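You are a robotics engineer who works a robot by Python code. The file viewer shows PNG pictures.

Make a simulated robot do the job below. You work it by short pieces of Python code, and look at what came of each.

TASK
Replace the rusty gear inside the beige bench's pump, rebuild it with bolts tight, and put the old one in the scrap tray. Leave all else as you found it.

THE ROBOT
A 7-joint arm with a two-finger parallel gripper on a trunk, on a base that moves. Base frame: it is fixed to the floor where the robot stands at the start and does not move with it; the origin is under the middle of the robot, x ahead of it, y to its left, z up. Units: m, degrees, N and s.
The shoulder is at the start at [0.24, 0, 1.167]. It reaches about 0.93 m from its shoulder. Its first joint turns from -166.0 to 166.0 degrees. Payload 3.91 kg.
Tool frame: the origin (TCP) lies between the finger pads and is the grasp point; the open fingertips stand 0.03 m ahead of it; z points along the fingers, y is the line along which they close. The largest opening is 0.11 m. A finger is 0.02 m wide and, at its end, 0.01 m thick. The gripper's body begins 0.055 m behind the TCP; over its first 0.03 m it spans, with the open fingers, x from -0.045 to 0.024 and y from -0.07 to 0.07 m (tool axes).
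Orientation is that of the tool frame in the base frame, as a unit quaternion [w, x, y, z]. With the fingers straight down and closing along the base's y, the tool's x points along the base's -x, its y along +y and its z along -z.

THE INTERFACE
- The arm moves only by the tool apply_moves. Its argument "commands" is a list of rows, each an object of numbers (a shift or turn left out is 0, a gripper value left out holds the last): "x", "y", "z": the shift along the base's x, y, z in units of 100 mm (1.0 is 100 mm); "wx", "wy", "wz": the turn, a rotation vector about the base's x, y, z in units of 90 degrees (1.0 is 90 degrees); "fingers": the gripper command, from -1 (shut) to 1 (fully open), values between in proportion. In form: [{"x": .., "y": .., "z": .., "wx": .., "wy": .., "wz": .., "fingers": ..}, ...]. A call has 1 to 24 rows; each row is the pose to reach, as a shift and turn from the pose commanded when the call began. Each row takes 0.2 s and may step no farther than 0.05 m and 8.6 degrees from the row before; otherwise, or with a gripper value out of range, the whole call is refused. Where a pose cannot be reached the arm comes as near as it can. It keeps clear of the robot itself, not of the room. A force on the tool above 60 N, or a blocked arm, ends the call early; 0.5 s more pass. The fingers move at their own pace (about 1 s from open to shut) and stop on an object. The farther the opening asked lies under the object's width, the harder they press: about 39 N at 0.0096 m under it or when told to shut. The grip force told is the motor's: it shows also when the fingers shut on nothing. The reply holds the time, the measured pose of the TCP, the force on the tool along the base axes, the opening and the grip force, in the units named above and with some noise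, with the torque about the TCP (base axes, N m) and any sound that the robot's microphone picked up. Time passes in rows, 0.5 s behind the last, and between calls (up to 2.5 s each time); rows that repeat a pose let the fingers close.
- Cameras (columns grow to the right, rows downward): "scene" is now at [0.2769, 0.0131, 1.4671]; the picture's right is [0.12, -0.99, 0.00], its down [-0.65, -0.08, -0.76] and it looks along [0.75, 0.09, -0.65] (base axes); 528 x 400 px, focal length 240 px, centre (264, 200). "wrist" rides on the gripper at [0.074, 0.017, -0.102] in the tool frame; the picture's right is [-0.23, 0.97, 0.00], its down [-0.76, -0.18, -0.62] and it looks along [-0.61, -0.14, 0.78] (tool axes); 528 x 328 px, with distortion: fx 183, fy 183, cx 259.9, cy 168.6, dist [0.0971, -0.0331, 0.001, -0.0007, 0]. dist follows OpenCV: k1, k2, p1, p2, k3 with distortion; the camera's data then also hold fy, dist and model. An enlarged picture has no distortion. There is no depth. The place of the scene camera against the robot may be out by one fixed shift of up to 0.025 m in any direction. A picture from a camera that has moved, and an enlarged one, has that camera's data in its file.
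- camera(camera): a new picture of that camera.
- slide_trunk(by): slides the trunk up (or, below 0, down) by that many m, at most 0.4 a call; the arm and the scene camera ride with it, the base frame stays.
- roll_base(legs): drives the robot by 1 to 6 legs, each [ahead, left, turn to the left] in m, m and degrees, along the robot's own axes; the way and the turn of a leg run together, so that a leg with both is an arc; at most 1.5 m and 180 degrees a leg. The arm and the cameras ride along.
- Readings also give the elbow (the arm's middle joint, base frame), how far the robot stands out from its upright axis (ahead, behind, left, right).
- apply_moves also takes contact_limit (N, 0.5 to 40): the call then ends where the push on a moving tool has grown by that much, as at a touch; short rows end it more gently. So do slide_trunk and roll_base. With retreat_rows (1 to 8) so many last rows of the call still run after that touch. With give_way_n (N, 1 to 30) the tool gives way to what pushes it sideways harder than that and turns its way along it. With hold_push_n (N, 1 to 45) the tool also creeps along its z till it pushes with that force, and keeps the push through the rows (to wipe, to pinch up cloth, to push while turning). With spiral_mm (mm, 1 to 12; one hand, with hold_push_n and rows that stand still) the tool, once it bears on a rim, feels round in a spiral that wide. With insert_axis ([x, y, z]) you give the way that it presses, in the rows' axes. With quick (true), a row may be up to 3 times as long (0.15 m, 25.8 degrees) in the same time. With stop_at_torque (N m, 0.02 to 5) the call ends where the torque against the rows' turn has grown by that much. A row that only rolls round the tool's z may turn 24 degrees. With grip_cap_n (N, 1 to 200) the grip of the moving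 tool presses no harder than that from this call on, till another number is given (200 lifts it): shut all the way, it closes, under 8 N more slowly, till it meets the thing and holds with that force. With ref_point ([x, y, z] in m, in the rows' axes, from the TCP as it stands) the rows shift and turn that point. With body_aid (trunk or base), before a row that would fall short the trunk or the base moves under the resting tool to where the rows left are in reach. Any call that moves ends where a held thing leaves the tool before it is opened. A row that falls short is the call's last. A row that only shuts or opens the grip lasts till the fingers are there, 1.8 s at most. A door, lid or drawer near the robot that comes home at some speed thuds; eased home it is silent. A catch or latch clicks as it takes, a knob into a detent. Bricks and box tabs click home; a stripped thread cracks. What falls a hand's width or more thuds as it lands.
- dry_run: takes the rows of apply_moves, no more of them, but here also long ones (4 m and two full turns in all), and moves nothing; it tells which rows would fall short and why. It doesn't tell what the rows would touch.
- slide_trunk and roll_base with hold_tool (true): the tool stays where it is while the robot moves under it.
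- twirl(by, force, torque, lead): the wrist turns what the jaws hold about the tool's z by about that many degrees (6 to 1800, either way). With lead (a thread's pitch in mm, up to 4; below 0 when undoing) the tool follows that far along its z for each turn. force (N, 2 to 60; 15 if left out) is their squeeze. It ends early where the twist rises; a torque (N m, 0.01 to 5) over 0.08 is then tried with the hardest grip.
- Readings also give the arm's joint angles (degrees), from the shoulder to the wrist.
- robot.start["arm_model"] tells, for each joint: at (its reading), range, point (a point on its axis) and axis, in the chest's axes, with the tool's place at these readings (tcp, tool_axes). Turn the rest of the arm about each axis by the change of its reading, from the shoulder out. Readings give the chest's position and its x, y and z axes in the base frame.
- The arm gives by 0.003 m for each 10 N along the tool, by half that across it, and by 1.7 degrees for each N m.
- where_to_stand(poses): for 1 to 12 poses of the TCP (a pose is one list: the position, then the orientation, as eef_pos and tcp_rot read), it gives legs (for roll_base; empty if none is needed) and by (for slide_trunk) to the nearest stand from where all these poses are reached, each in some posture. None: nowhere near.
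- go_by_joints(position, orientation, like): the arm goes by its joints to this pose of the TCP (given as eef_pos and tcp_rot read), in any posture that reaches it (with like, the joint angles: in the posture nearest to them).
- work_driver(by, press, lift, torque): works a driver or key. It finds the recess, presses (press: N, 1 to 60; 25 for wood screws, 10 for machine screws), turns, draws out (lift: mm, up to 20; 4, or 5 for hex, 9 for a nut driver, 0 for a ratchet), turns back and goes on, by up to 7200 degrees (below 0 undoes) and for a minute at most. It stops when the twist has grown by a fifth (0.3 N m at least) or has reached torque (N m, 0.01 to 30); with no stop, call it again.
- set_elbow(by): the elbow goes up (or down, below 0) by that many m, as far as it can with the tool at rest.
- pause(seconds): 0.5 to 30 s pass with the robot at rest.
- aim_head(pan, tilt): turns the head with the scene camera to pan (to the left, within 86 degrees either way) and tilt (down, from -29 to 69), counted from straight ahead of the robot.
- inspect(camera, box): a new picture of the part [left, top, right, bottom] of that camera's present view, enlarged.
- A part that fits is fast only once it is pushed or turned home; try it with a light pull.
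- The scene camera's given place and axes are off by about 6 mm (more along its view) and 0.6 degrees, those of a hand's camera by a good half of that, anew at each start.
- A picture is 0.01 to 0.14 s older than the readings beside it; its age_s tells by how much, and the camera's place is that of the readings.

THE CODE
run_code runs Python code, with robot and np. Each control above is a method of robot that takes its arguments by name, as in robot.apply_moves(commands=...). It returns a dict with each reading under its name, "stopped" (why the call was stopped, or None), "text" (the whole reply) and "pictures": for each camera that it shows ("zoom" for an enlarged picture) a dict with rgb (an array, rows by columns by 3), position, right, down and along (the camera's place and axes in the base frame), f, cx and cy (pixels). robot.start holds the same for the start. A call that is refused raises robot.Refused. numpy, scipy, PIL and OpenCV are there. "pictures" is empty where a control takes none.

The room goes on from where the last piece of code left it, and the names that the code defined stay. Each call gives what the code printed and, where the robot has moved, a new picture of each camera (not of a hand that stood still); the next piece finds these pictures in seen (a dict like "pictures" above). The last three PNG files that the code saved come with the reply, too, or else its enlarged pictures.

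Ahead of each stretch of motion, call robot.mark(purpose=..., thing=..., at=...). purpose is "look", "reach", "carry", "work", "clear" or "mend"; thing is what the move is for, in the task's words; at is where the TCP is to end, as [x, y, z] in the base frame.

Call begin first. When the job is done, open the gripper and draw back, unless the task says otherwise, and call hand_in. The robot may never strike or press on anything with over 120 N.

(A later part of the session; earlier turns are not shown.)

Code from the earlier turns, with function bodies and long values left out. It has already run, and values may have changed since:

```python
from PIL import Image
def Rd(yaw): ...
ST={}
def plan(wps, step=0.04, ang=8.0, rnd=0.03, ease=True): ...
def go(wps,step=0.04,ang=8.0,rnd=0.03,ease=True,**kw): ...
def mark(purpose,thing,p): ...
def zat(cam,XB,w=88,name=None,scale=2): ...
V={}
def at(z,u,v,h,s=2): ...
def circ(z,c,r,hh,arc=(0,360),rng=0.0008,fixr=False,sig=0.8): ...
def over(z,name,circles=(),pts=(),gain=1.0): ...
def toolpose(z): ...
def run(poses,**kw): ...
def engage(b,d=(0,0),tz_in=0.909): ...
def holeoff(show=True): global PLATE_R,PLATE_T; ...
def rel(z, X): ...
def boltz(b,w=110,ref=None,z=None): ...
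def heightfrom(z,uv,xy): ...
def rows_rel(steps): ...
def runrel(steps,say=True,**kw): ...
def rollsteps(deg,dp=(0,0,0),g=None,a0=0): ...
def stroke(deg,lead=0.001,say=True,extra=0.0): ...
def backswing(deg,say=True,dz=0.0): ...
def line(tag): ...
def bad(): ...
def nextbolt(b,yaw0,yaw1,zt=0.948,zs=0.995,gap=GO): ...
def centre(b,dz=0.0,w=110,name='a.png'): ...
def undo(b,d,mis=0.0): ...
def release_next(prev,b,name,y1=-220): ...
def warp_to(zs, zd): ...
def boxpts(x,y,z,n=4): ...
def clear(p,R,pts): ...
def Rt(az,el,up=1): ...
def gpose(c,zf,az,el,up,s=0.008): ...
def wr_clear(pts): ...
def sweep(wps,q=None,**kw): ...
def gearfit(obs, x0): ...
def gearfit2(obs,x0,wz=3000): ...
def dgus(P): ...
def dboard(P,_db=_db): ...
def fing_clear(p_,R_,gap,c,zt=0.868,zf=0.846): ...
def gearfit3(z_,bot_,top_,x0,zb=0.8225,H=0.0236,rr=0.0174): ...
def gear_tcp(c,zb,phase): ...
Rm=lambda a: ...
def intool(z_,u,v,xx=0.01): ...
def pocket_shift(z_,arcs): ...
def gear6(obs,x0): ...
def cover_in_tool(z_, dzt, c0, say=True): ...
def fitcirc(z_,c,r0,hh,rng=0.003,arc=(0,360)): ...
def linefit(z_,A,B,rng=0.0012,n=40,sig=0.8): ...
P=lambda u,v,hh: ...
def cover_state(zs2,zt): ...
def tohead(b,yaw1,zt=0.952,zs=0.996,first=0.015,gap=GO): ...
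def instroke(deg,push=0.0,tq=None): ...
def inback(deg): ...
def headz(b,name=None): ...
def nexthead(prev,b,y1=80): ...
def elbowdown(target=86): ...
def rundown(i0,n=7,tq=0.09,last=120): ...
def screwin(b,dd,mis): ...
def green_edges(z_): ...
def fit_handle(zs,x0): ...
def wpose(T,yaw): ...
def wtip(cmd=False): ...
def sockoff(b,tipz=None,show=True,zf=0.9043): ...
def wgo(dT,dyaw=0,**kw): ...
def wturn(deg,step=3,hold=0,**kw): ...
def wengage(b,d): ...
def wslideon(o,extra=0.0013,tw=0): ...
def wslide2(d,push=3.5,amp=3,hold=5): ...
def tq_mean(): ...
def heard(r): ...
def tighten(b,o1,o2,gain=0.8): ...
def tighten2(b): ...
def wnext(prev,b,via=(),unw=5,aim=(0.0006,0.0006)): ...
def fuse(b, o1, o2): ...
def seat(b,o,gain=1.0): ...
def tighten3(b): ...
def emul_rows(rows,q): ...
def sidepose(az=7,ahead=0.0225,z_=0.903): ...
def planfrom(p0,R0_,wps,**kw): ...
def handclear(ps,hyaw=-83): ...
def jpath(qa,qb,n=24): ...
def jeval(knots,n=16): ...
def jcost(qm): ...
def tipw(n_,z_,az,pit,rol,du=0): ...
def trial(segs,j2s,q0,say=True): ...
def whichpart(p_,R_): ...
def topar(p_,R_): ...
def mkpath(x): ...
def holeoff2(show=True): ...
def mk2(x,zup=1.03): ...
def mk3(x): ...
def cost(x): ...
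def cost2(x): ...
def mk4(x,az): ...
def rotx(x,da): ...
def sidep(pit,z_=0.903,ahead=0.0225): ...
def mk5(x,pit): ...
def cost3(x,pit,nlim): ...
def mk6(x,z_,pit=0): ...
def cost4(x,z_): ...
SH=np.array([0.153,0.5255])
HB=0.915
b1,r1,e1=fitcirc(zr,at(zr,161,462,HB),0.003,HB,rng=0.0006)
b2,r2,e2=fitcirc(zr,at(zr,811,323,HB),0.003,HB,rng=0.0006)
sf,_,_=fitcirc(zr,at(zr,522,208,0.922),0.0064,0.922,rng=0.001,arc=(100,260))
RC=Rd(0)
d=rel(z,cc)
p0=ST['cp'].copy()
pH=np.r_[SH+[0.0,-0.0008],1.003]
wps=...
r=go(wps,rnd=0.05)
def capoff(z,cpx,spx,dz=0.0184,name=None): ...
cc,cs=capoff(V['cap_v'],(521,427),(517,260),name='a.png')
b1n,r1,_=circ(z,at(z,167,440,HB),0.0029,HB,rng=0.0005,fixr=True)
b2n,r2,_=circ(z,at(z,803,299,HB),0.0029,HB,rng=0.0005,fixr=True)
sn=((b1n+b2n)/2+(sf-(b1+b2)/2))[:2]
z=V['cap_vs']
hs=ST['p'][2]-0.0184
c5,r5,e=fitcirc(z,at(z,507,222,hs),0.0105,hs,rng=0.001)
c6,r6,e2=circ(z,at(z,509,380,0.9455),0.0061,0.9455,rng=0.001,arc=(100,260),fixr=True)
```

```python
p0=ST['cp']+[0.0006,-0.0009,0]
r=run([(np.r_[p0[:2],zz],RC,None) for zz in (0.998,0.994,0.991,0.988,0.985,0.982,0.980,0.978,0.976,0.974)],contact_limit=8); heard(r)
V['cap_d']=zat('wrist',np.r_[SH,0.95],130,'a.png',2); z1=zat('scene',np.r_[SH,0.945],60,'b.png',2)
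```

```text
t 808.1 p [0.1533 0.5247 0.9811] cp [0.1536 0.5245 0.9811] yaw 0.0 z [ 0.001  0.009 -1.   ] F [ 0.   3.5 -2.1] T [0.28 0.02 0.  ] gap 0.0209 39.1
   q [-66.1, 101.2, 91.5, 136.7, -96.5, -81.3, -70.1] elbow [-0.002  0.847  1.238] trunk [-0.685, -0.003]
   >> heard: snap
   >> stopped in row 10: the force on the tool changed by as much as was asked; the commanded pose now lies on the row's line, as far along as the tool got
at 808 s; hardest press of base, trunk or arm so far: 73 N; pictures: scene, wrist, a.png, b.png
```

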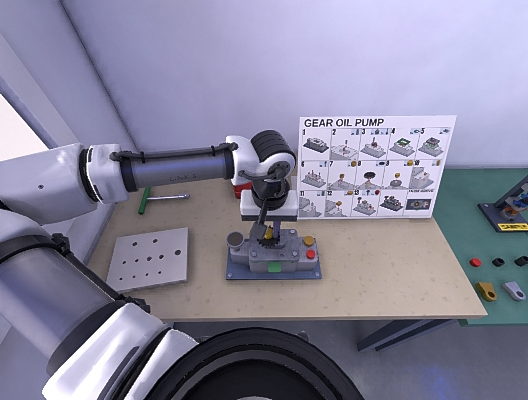

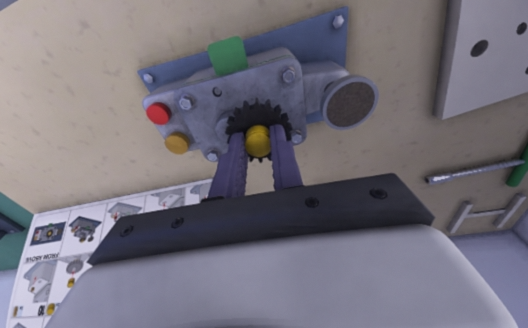

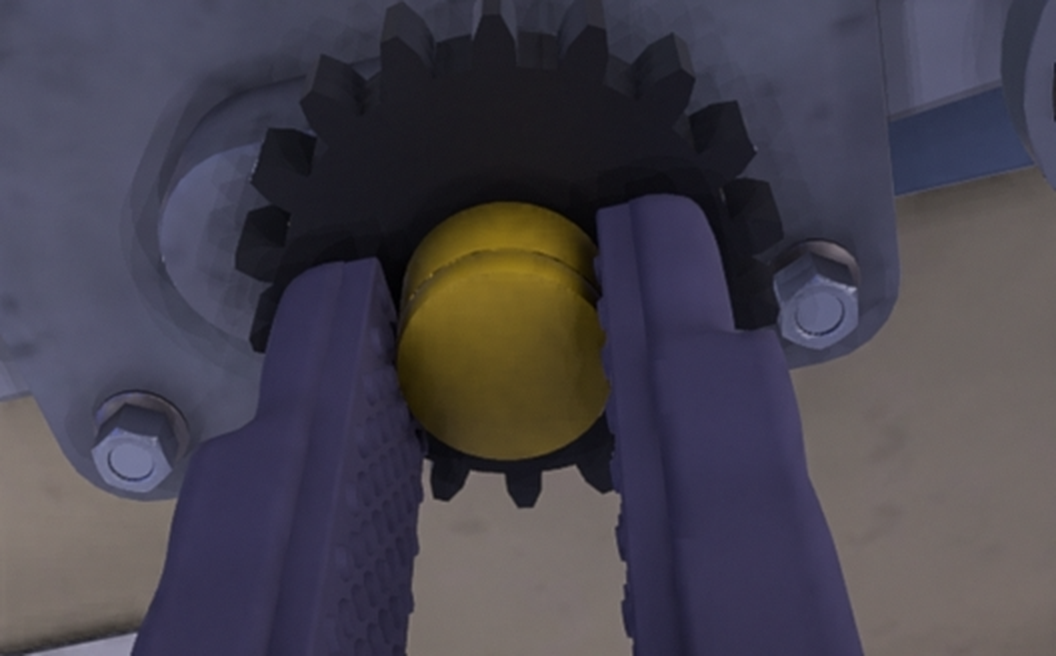

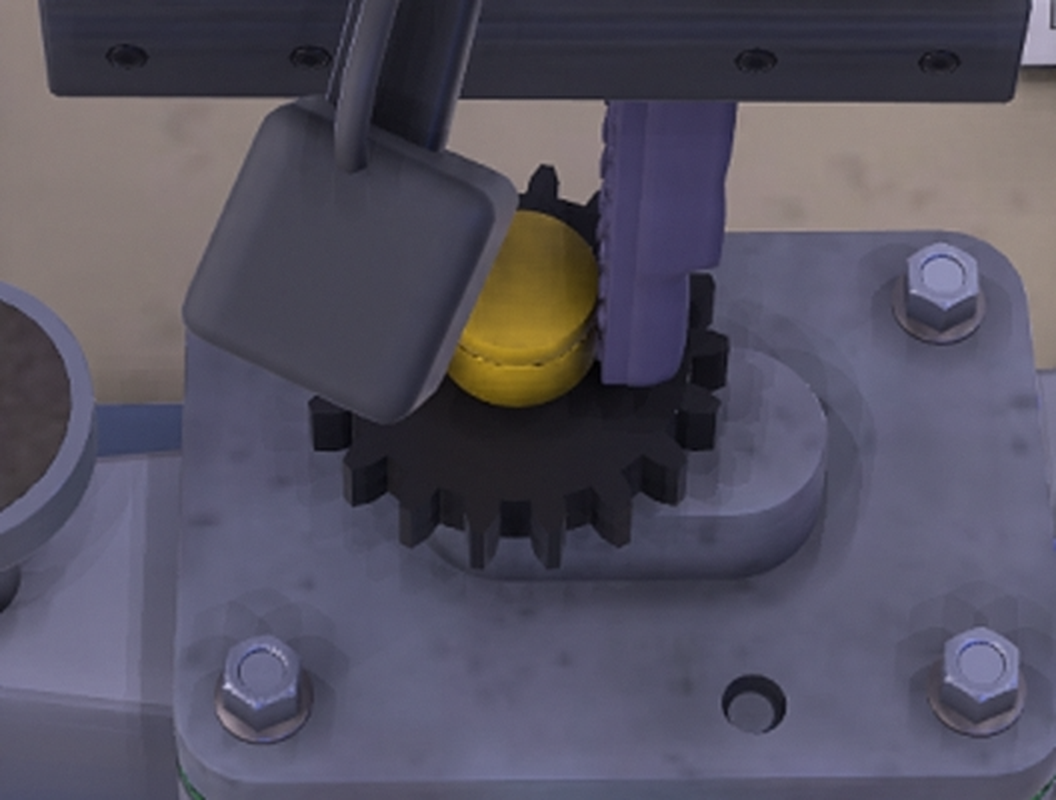

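```python
p0=ST['cp']+[0,0.0006,0]; mark('work','cap',np.r_[SH,0.980])
ST['K']=0
r=run([(p0+[0,0,-dz],RC,None) for dz in (0.002,0.004,0.0055,0.0055,0.0055)]); heard(r)
zA=zat('scene',np.r_[SH,0.945],60); FA=r['text']
r=run([(p0+[0,0,dz],RC,None) for dz in (-0.002,0.0006,0.0006,0.0006)]); heard(r)
zB=zat('scene',np.r_[SH,0.945],60,'b.png',2); Image.fromarray(zA['rgb']).resize((1056,800),Image.LANCZOS).save('a.png')
```

```text
track err mm [-0.4 -0.2  5.4] deg [ 0.43 -0.14 -0.  ]
t 809.2 p [0.1532 0.5249 0.9811] cp [0.1536 0.5251 0.9756] yaw -0.0 z [ 0.002  0.008 -1.   ] F [-0.4  2.9  8.8] T [0.19 0.05 0.  ] gap 0.0209 38.9
   q [-66.1, 101.1, 91.6, 136.7, -96.3, -81.3, -70.0] elbow [0.002 0.846 1.236] trunk [-0.685, -0.003]
   >> mean force: [2.17, 2.17, 7.67]
   track err mm [-0.2  0.3  1. ] deg [ 0.51 -0.09  0.03]
t 810.1 p [0.1534 0.5254 0.9827] cp [0.1536 0.5251 0.9817] yaw 0.0 z [ 0.001  0.009 -1.   ] F [ 0.2  2.5 -1.7] T [0.26 0.04 0.01] gap 0.0209 38.8
   q [-66.2, 101.2, 91.1, 136.7, -96.7, -81.5, -70.0] elbow [-0.004  0.845  1.239] trunk [-0.685, -0.003]
   >> mean force: [1.55, 1.58, -3.05]
at 810 s; hardest press of base, trunk or arm so far: 73 N; pictures: scene, wrist, b.png, a.png
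```

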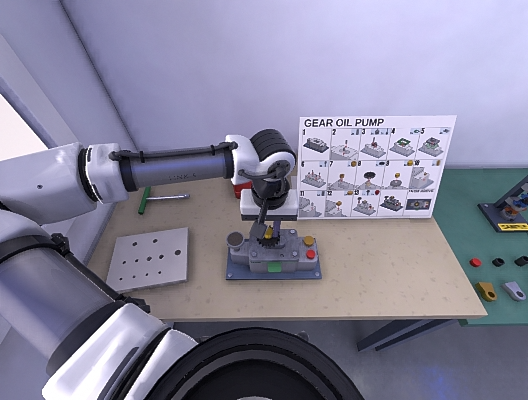

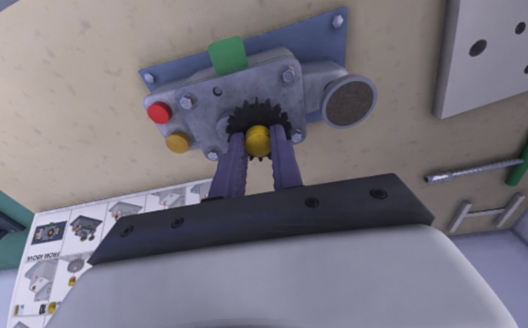

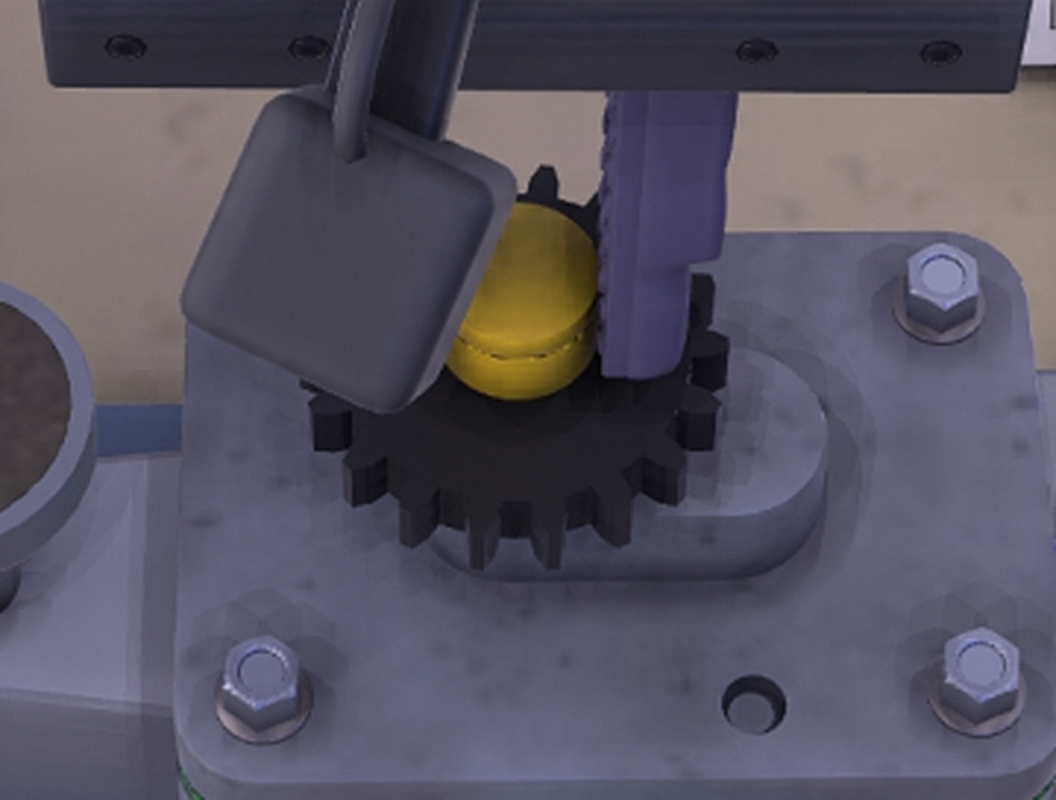

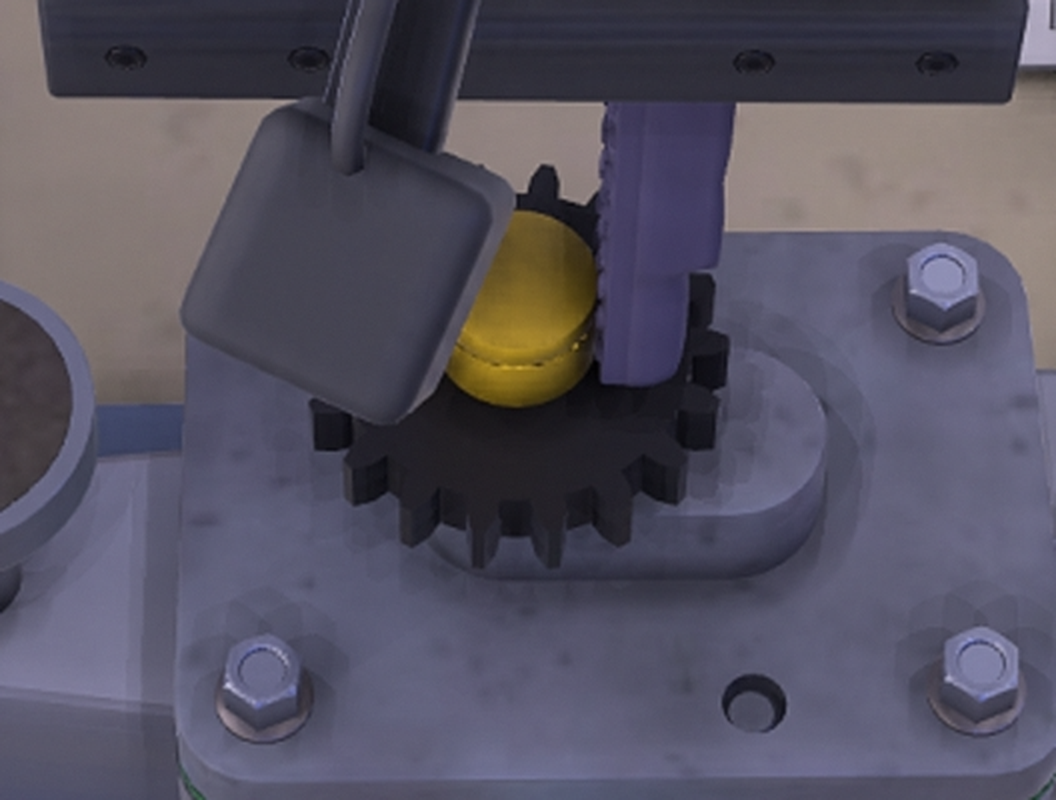

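```python
p1=ST['cp']+[0,0.0008,0.0011]
r=run([(p1,RC,None)]*4); heard(r)
zC=zat('scene',np.r_[SH,0.945],60,'b.png',2)
for z in (zA,zB,zC):
    c5,r5,e=circ(z,at(z,518,282 if z is zA else 274,0.9615),0.0106,0.9615,rng=0.0015,fixr=True,arc=(-100,20)); print(c5,e)
```

```text
track err mm [-0.4 -0.7  0.1] deg [ 0.15 -0.1   0.02]
t 811.0 p [0.1533 0.5253 0.9829] cp [0.1536 0.5259 0.9828] yaw 0.0 z [ 0.002  0.003 -1.   ] F [-0.7  1.2 -5.1] T [0.11 0.02 0.01] gap 0.0209 38.8
   q [-66.5, 101.1, 91.0, 136.7, -96.8, -81.4, -69.7] elbow [-0.002  0.849  1.239] trunk [-0.685, -0.003]
   >> mean force: [1.06, 1.54, -5.83]
[0.1542 0.5259 0.9615] 4.474494269388809e-05
[0.1556 0.5256 0.9615] 4.2221770891056964e-05
[0.1558 0.5261 0.9615] 3.277094186139518e-05
at 811 s; hardest press of base, trunk or arm so far: 73 N; pictures: scene, wrist, b.png
```

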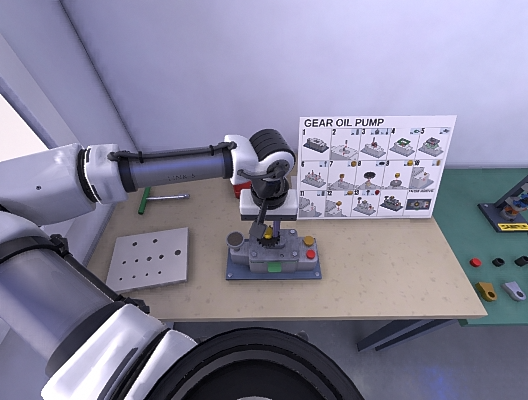

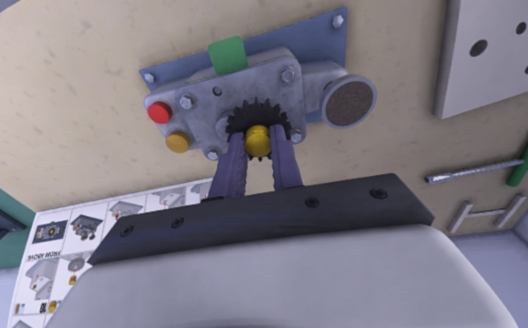

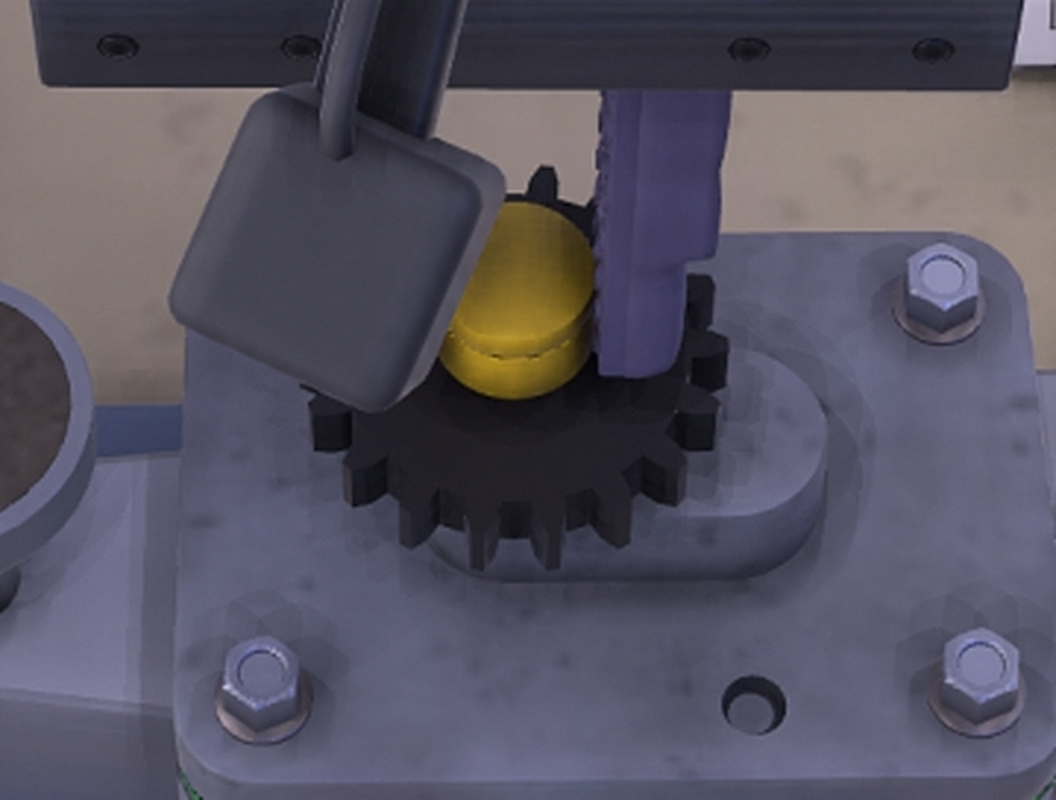

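```python
p1=ST['cp']+[0,0.0002,-0.0050]
mark('clear','cap',[0.20,0.72,1.04])
r=run([(p1,RC,None),(p1,RC,0.045)]); heard(r)
p1=ST['cp'].copy()
wps=[(p1+[0,0,0.045],RC,0.06),(np.array([0.20,0.72,1.04]),Rd(-15),0.08)]
ps=plan(wps,rnd=0.015); print([(float(round(p_[1],3)),float(round(p_[2]-0.03,3))) for p_,_,_ in ps]); em=emul_rows(ps,np.array(ST['r']['joint angles'])); print('j2max',max(e[0][1] for e in em))
r=run(ps); heard(r)
V['fin_p']=zat('scene',[0.153,0.51,0.90],130,'a.png',2)
z0=V['s_pump']; Image.fromarray(z0['rgb']).resize((1056,int(z0['rgb'].shape[0]*1056/z0['rgb'].shape[1])),Image.LANCZOS).save('b.png')
Image.fromarray(robot.start['pictures']['scene']['rgb']).save('c.png')
```

```text
track err mm [ 0.1 -1.1  3.3] deg [-0.07 -0.01  0.03]
t 811.9 p [0.1537 0.525  0.9811] cp [0.1536 0.5261 0.9778] yaw 0.0 z [ 0.    -0.001 -1.   ] F [ 0.1 -0.4 -0.1] T [-0.02  0.    0.03] gap 0.0451 0.0
   q [-66.7, 100.7, 91.4, 136.6, -96.5, -81.2, -69.5] elbow [-0.002  0.846  1.236] trunk [-0.685, -0.003]
[(0.526, 0.972), (0.549, 0.995), (0.588, 0.998), (0.627, 1.002), (0.666, 1.005), (0.704, 1.009), (0.72, 1.01)]
j2max 102.84910440400921
   track err mm [-1.5  0.2  3.2] deg [-0.15  0.19 -0.08]
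t 813.7 p [0.1985 0.7202 1.0432] cp [0.2  0.72 1.04] yaw -15.1 z [-0.003 -0.003 -1.   ] F [-0.4 -0.4 -0.3] T [-0.    0.01  0.  ] gap 0.0802 0.1
   q [-86.6, 99.4, 83.0, 118.7, -101.8, -91.6, -17.9] elbow [-0.117  0.889  1.232] trunk [-0.685, -0.003]
at 814 s; hardest press of base, trunk or arm so far: 73 N; pictures: scene, wrist, a.png, b.png, c.png
```

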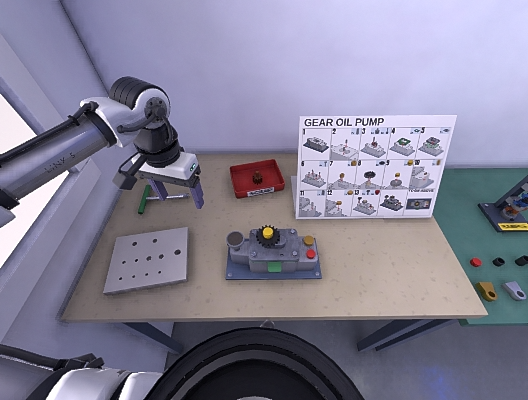

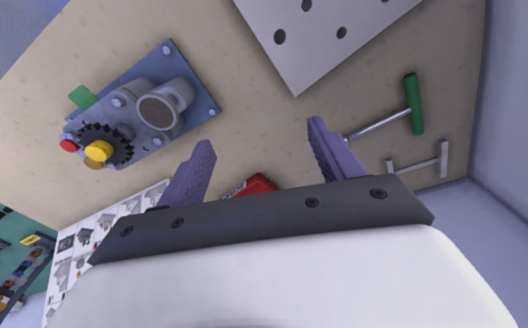

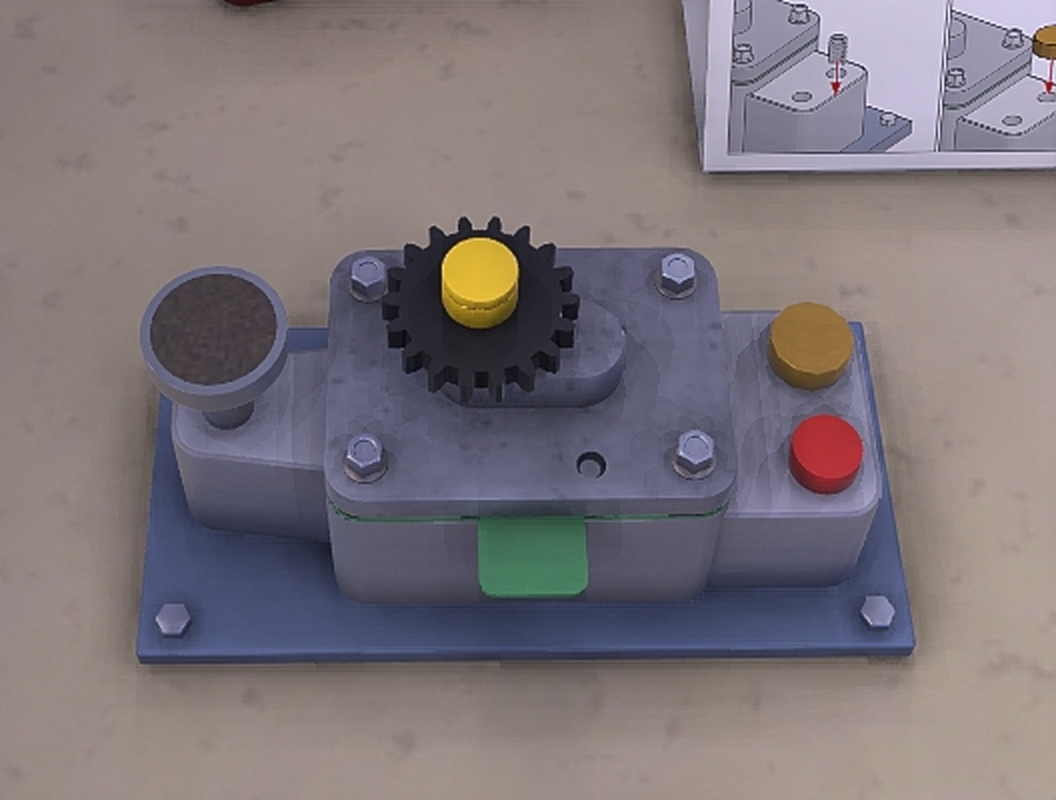

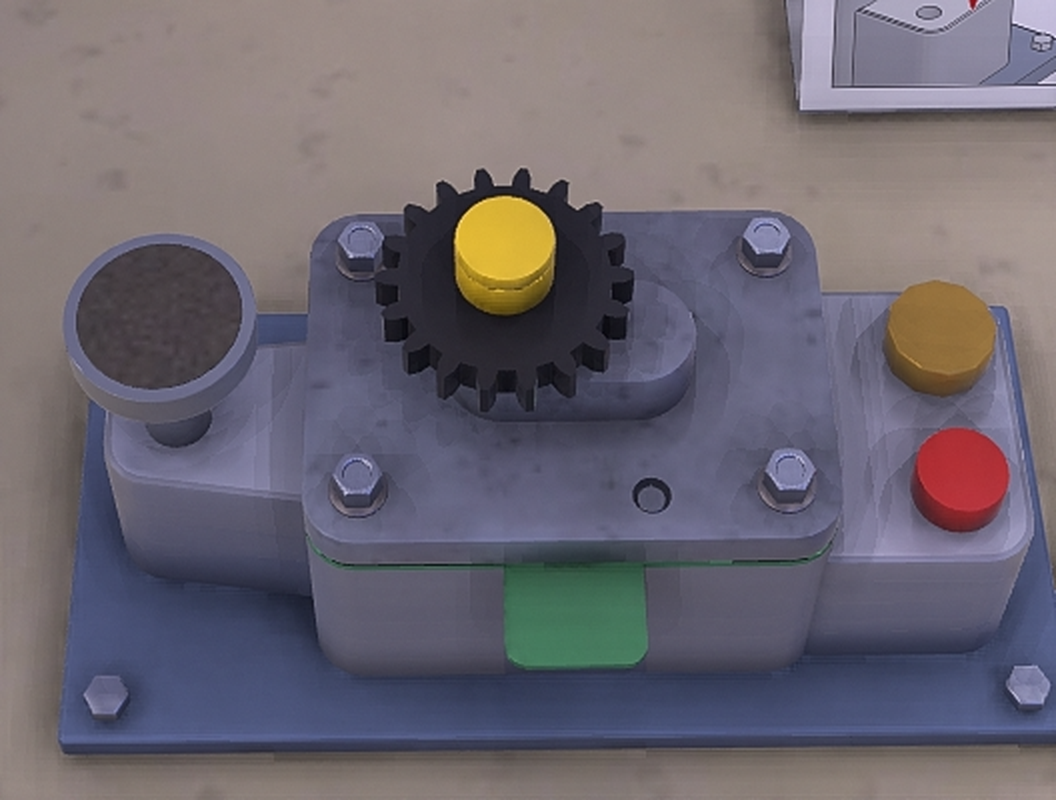

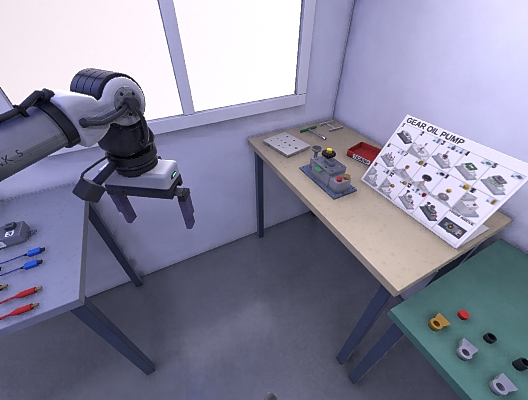

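```python
z0=V['s_pump']; z1=V['fin_p']
print(np.array(z0['position']),np.array(z1['position']))
def meas(z,px,r,h):
    c,rr,e=circ(z,at(z,*px,h),r,h,rng=0.0012,fixr=True); return c[:2]
pairs={'cap':((505,239),(480,270),0.0106,0.9615),'red':((961,472),(826,448),0.0105,0.895),'strainer':((159,315),(213,328),0.0185,0.931),
 'bolt1':((356,472),(365,448),0.003,0.915),'bolt2':((791,467),(694,444),0.003,0.915),'bolt3':((766,234),(678,267),0.003,0.915),'bolt4':((359,239),(366,270),0.003,0.915)}
for k,(a,b,r_,h) in pairs.items(): print(k,((meas(z1,b,r_,h)-meas(z0,a,r_,h))*1e3).round(2))
zw=zat('wrist',[0.36,0.86,0.83],150,'a.png',2); zt=zat('scene',[0.45,0.55,0.84],88,'b.png',2)
z=V['s_wr']; Image.fromarray(z['rgb']).resize((1056,800),Image.LANCZOS).save('c.png')
```

```text
[1.0157 0.1148 1.4508] [1.0158 0.1148 1.4517]
cap [-0.02 -0.69]
red [-0.01  0.17]
strainer [ 0.38 -0.35]
bolt1 [-0.07  0.32]
bolt2 [-0.88 -0.47]
bolt3 [0.11 0.27]
bolt4 [0.05 0.1 ]
at 814 s; hardest press of base, trunk or arm so far: 73 N; pictures: a.png, b.png, c.png
```

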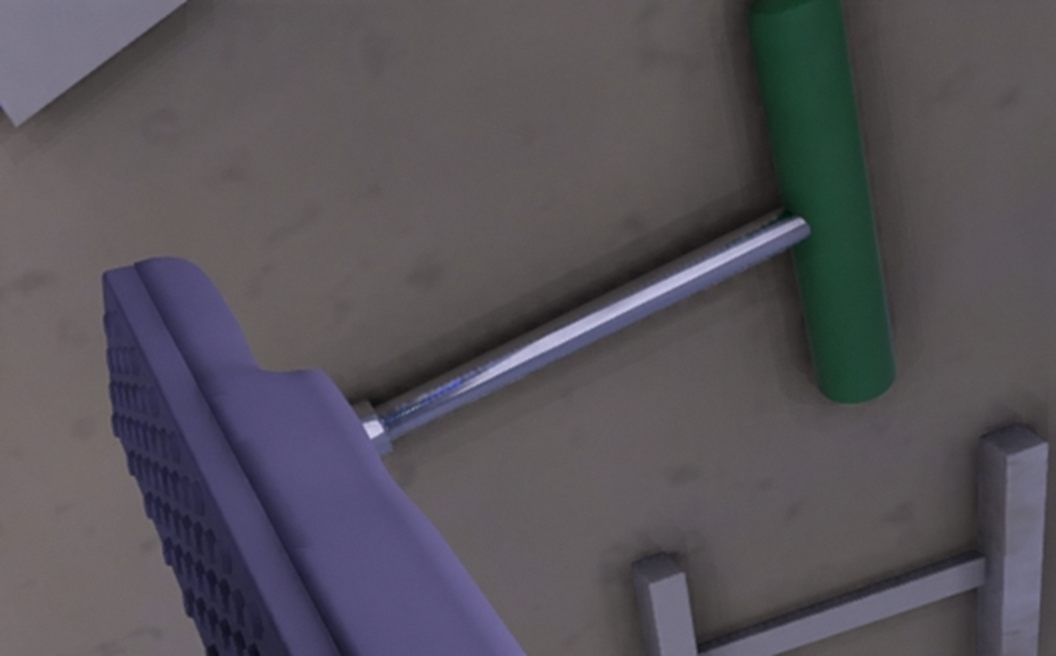

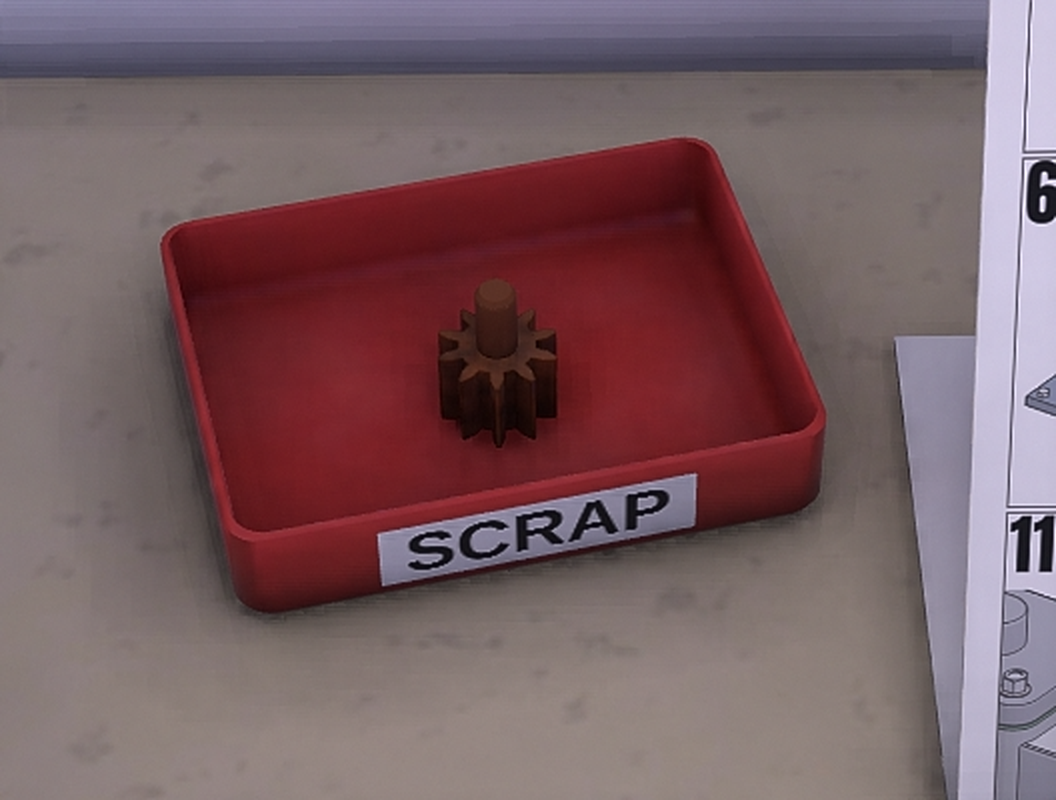

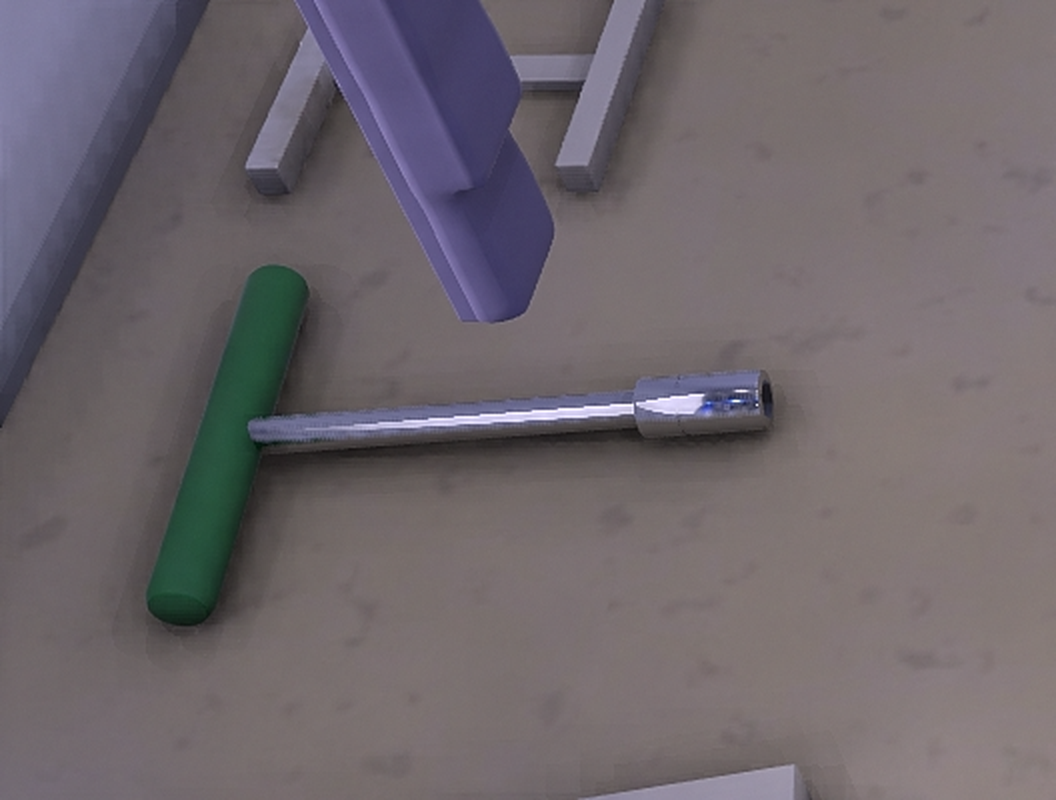

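```python
a=at(zw,805,228,0.83); b=at(zw,385,422,0.83); a0=at(V['s_wr'],252,432,0.83); b0=at(V['s_wr'],637,408,0.83)
print('now',a,b,'before',a0,b0,'shift',np.linalg.norm(a-a0).round(4),'turn',(np.degrees(np.arctan2(*(b-a)[1::-1]))-np.degrees(np.arctan2(*(b0-a0)[1::-1]))).round(1))
```

```text
now [0.3619 0.9223 0.83  ] [0.3686 0.8193 0.83  ] before [0.3609 0.9427 0.83  ] [0.3698 0.8397 0.83  ] shift 0.0204 turn -1.3
at 814 s; hardest press of base, trunk or arm so far: 73 N; pictures: none, as the robot has not moved
```

Request:
hand_in()

```text
Handed in.
```

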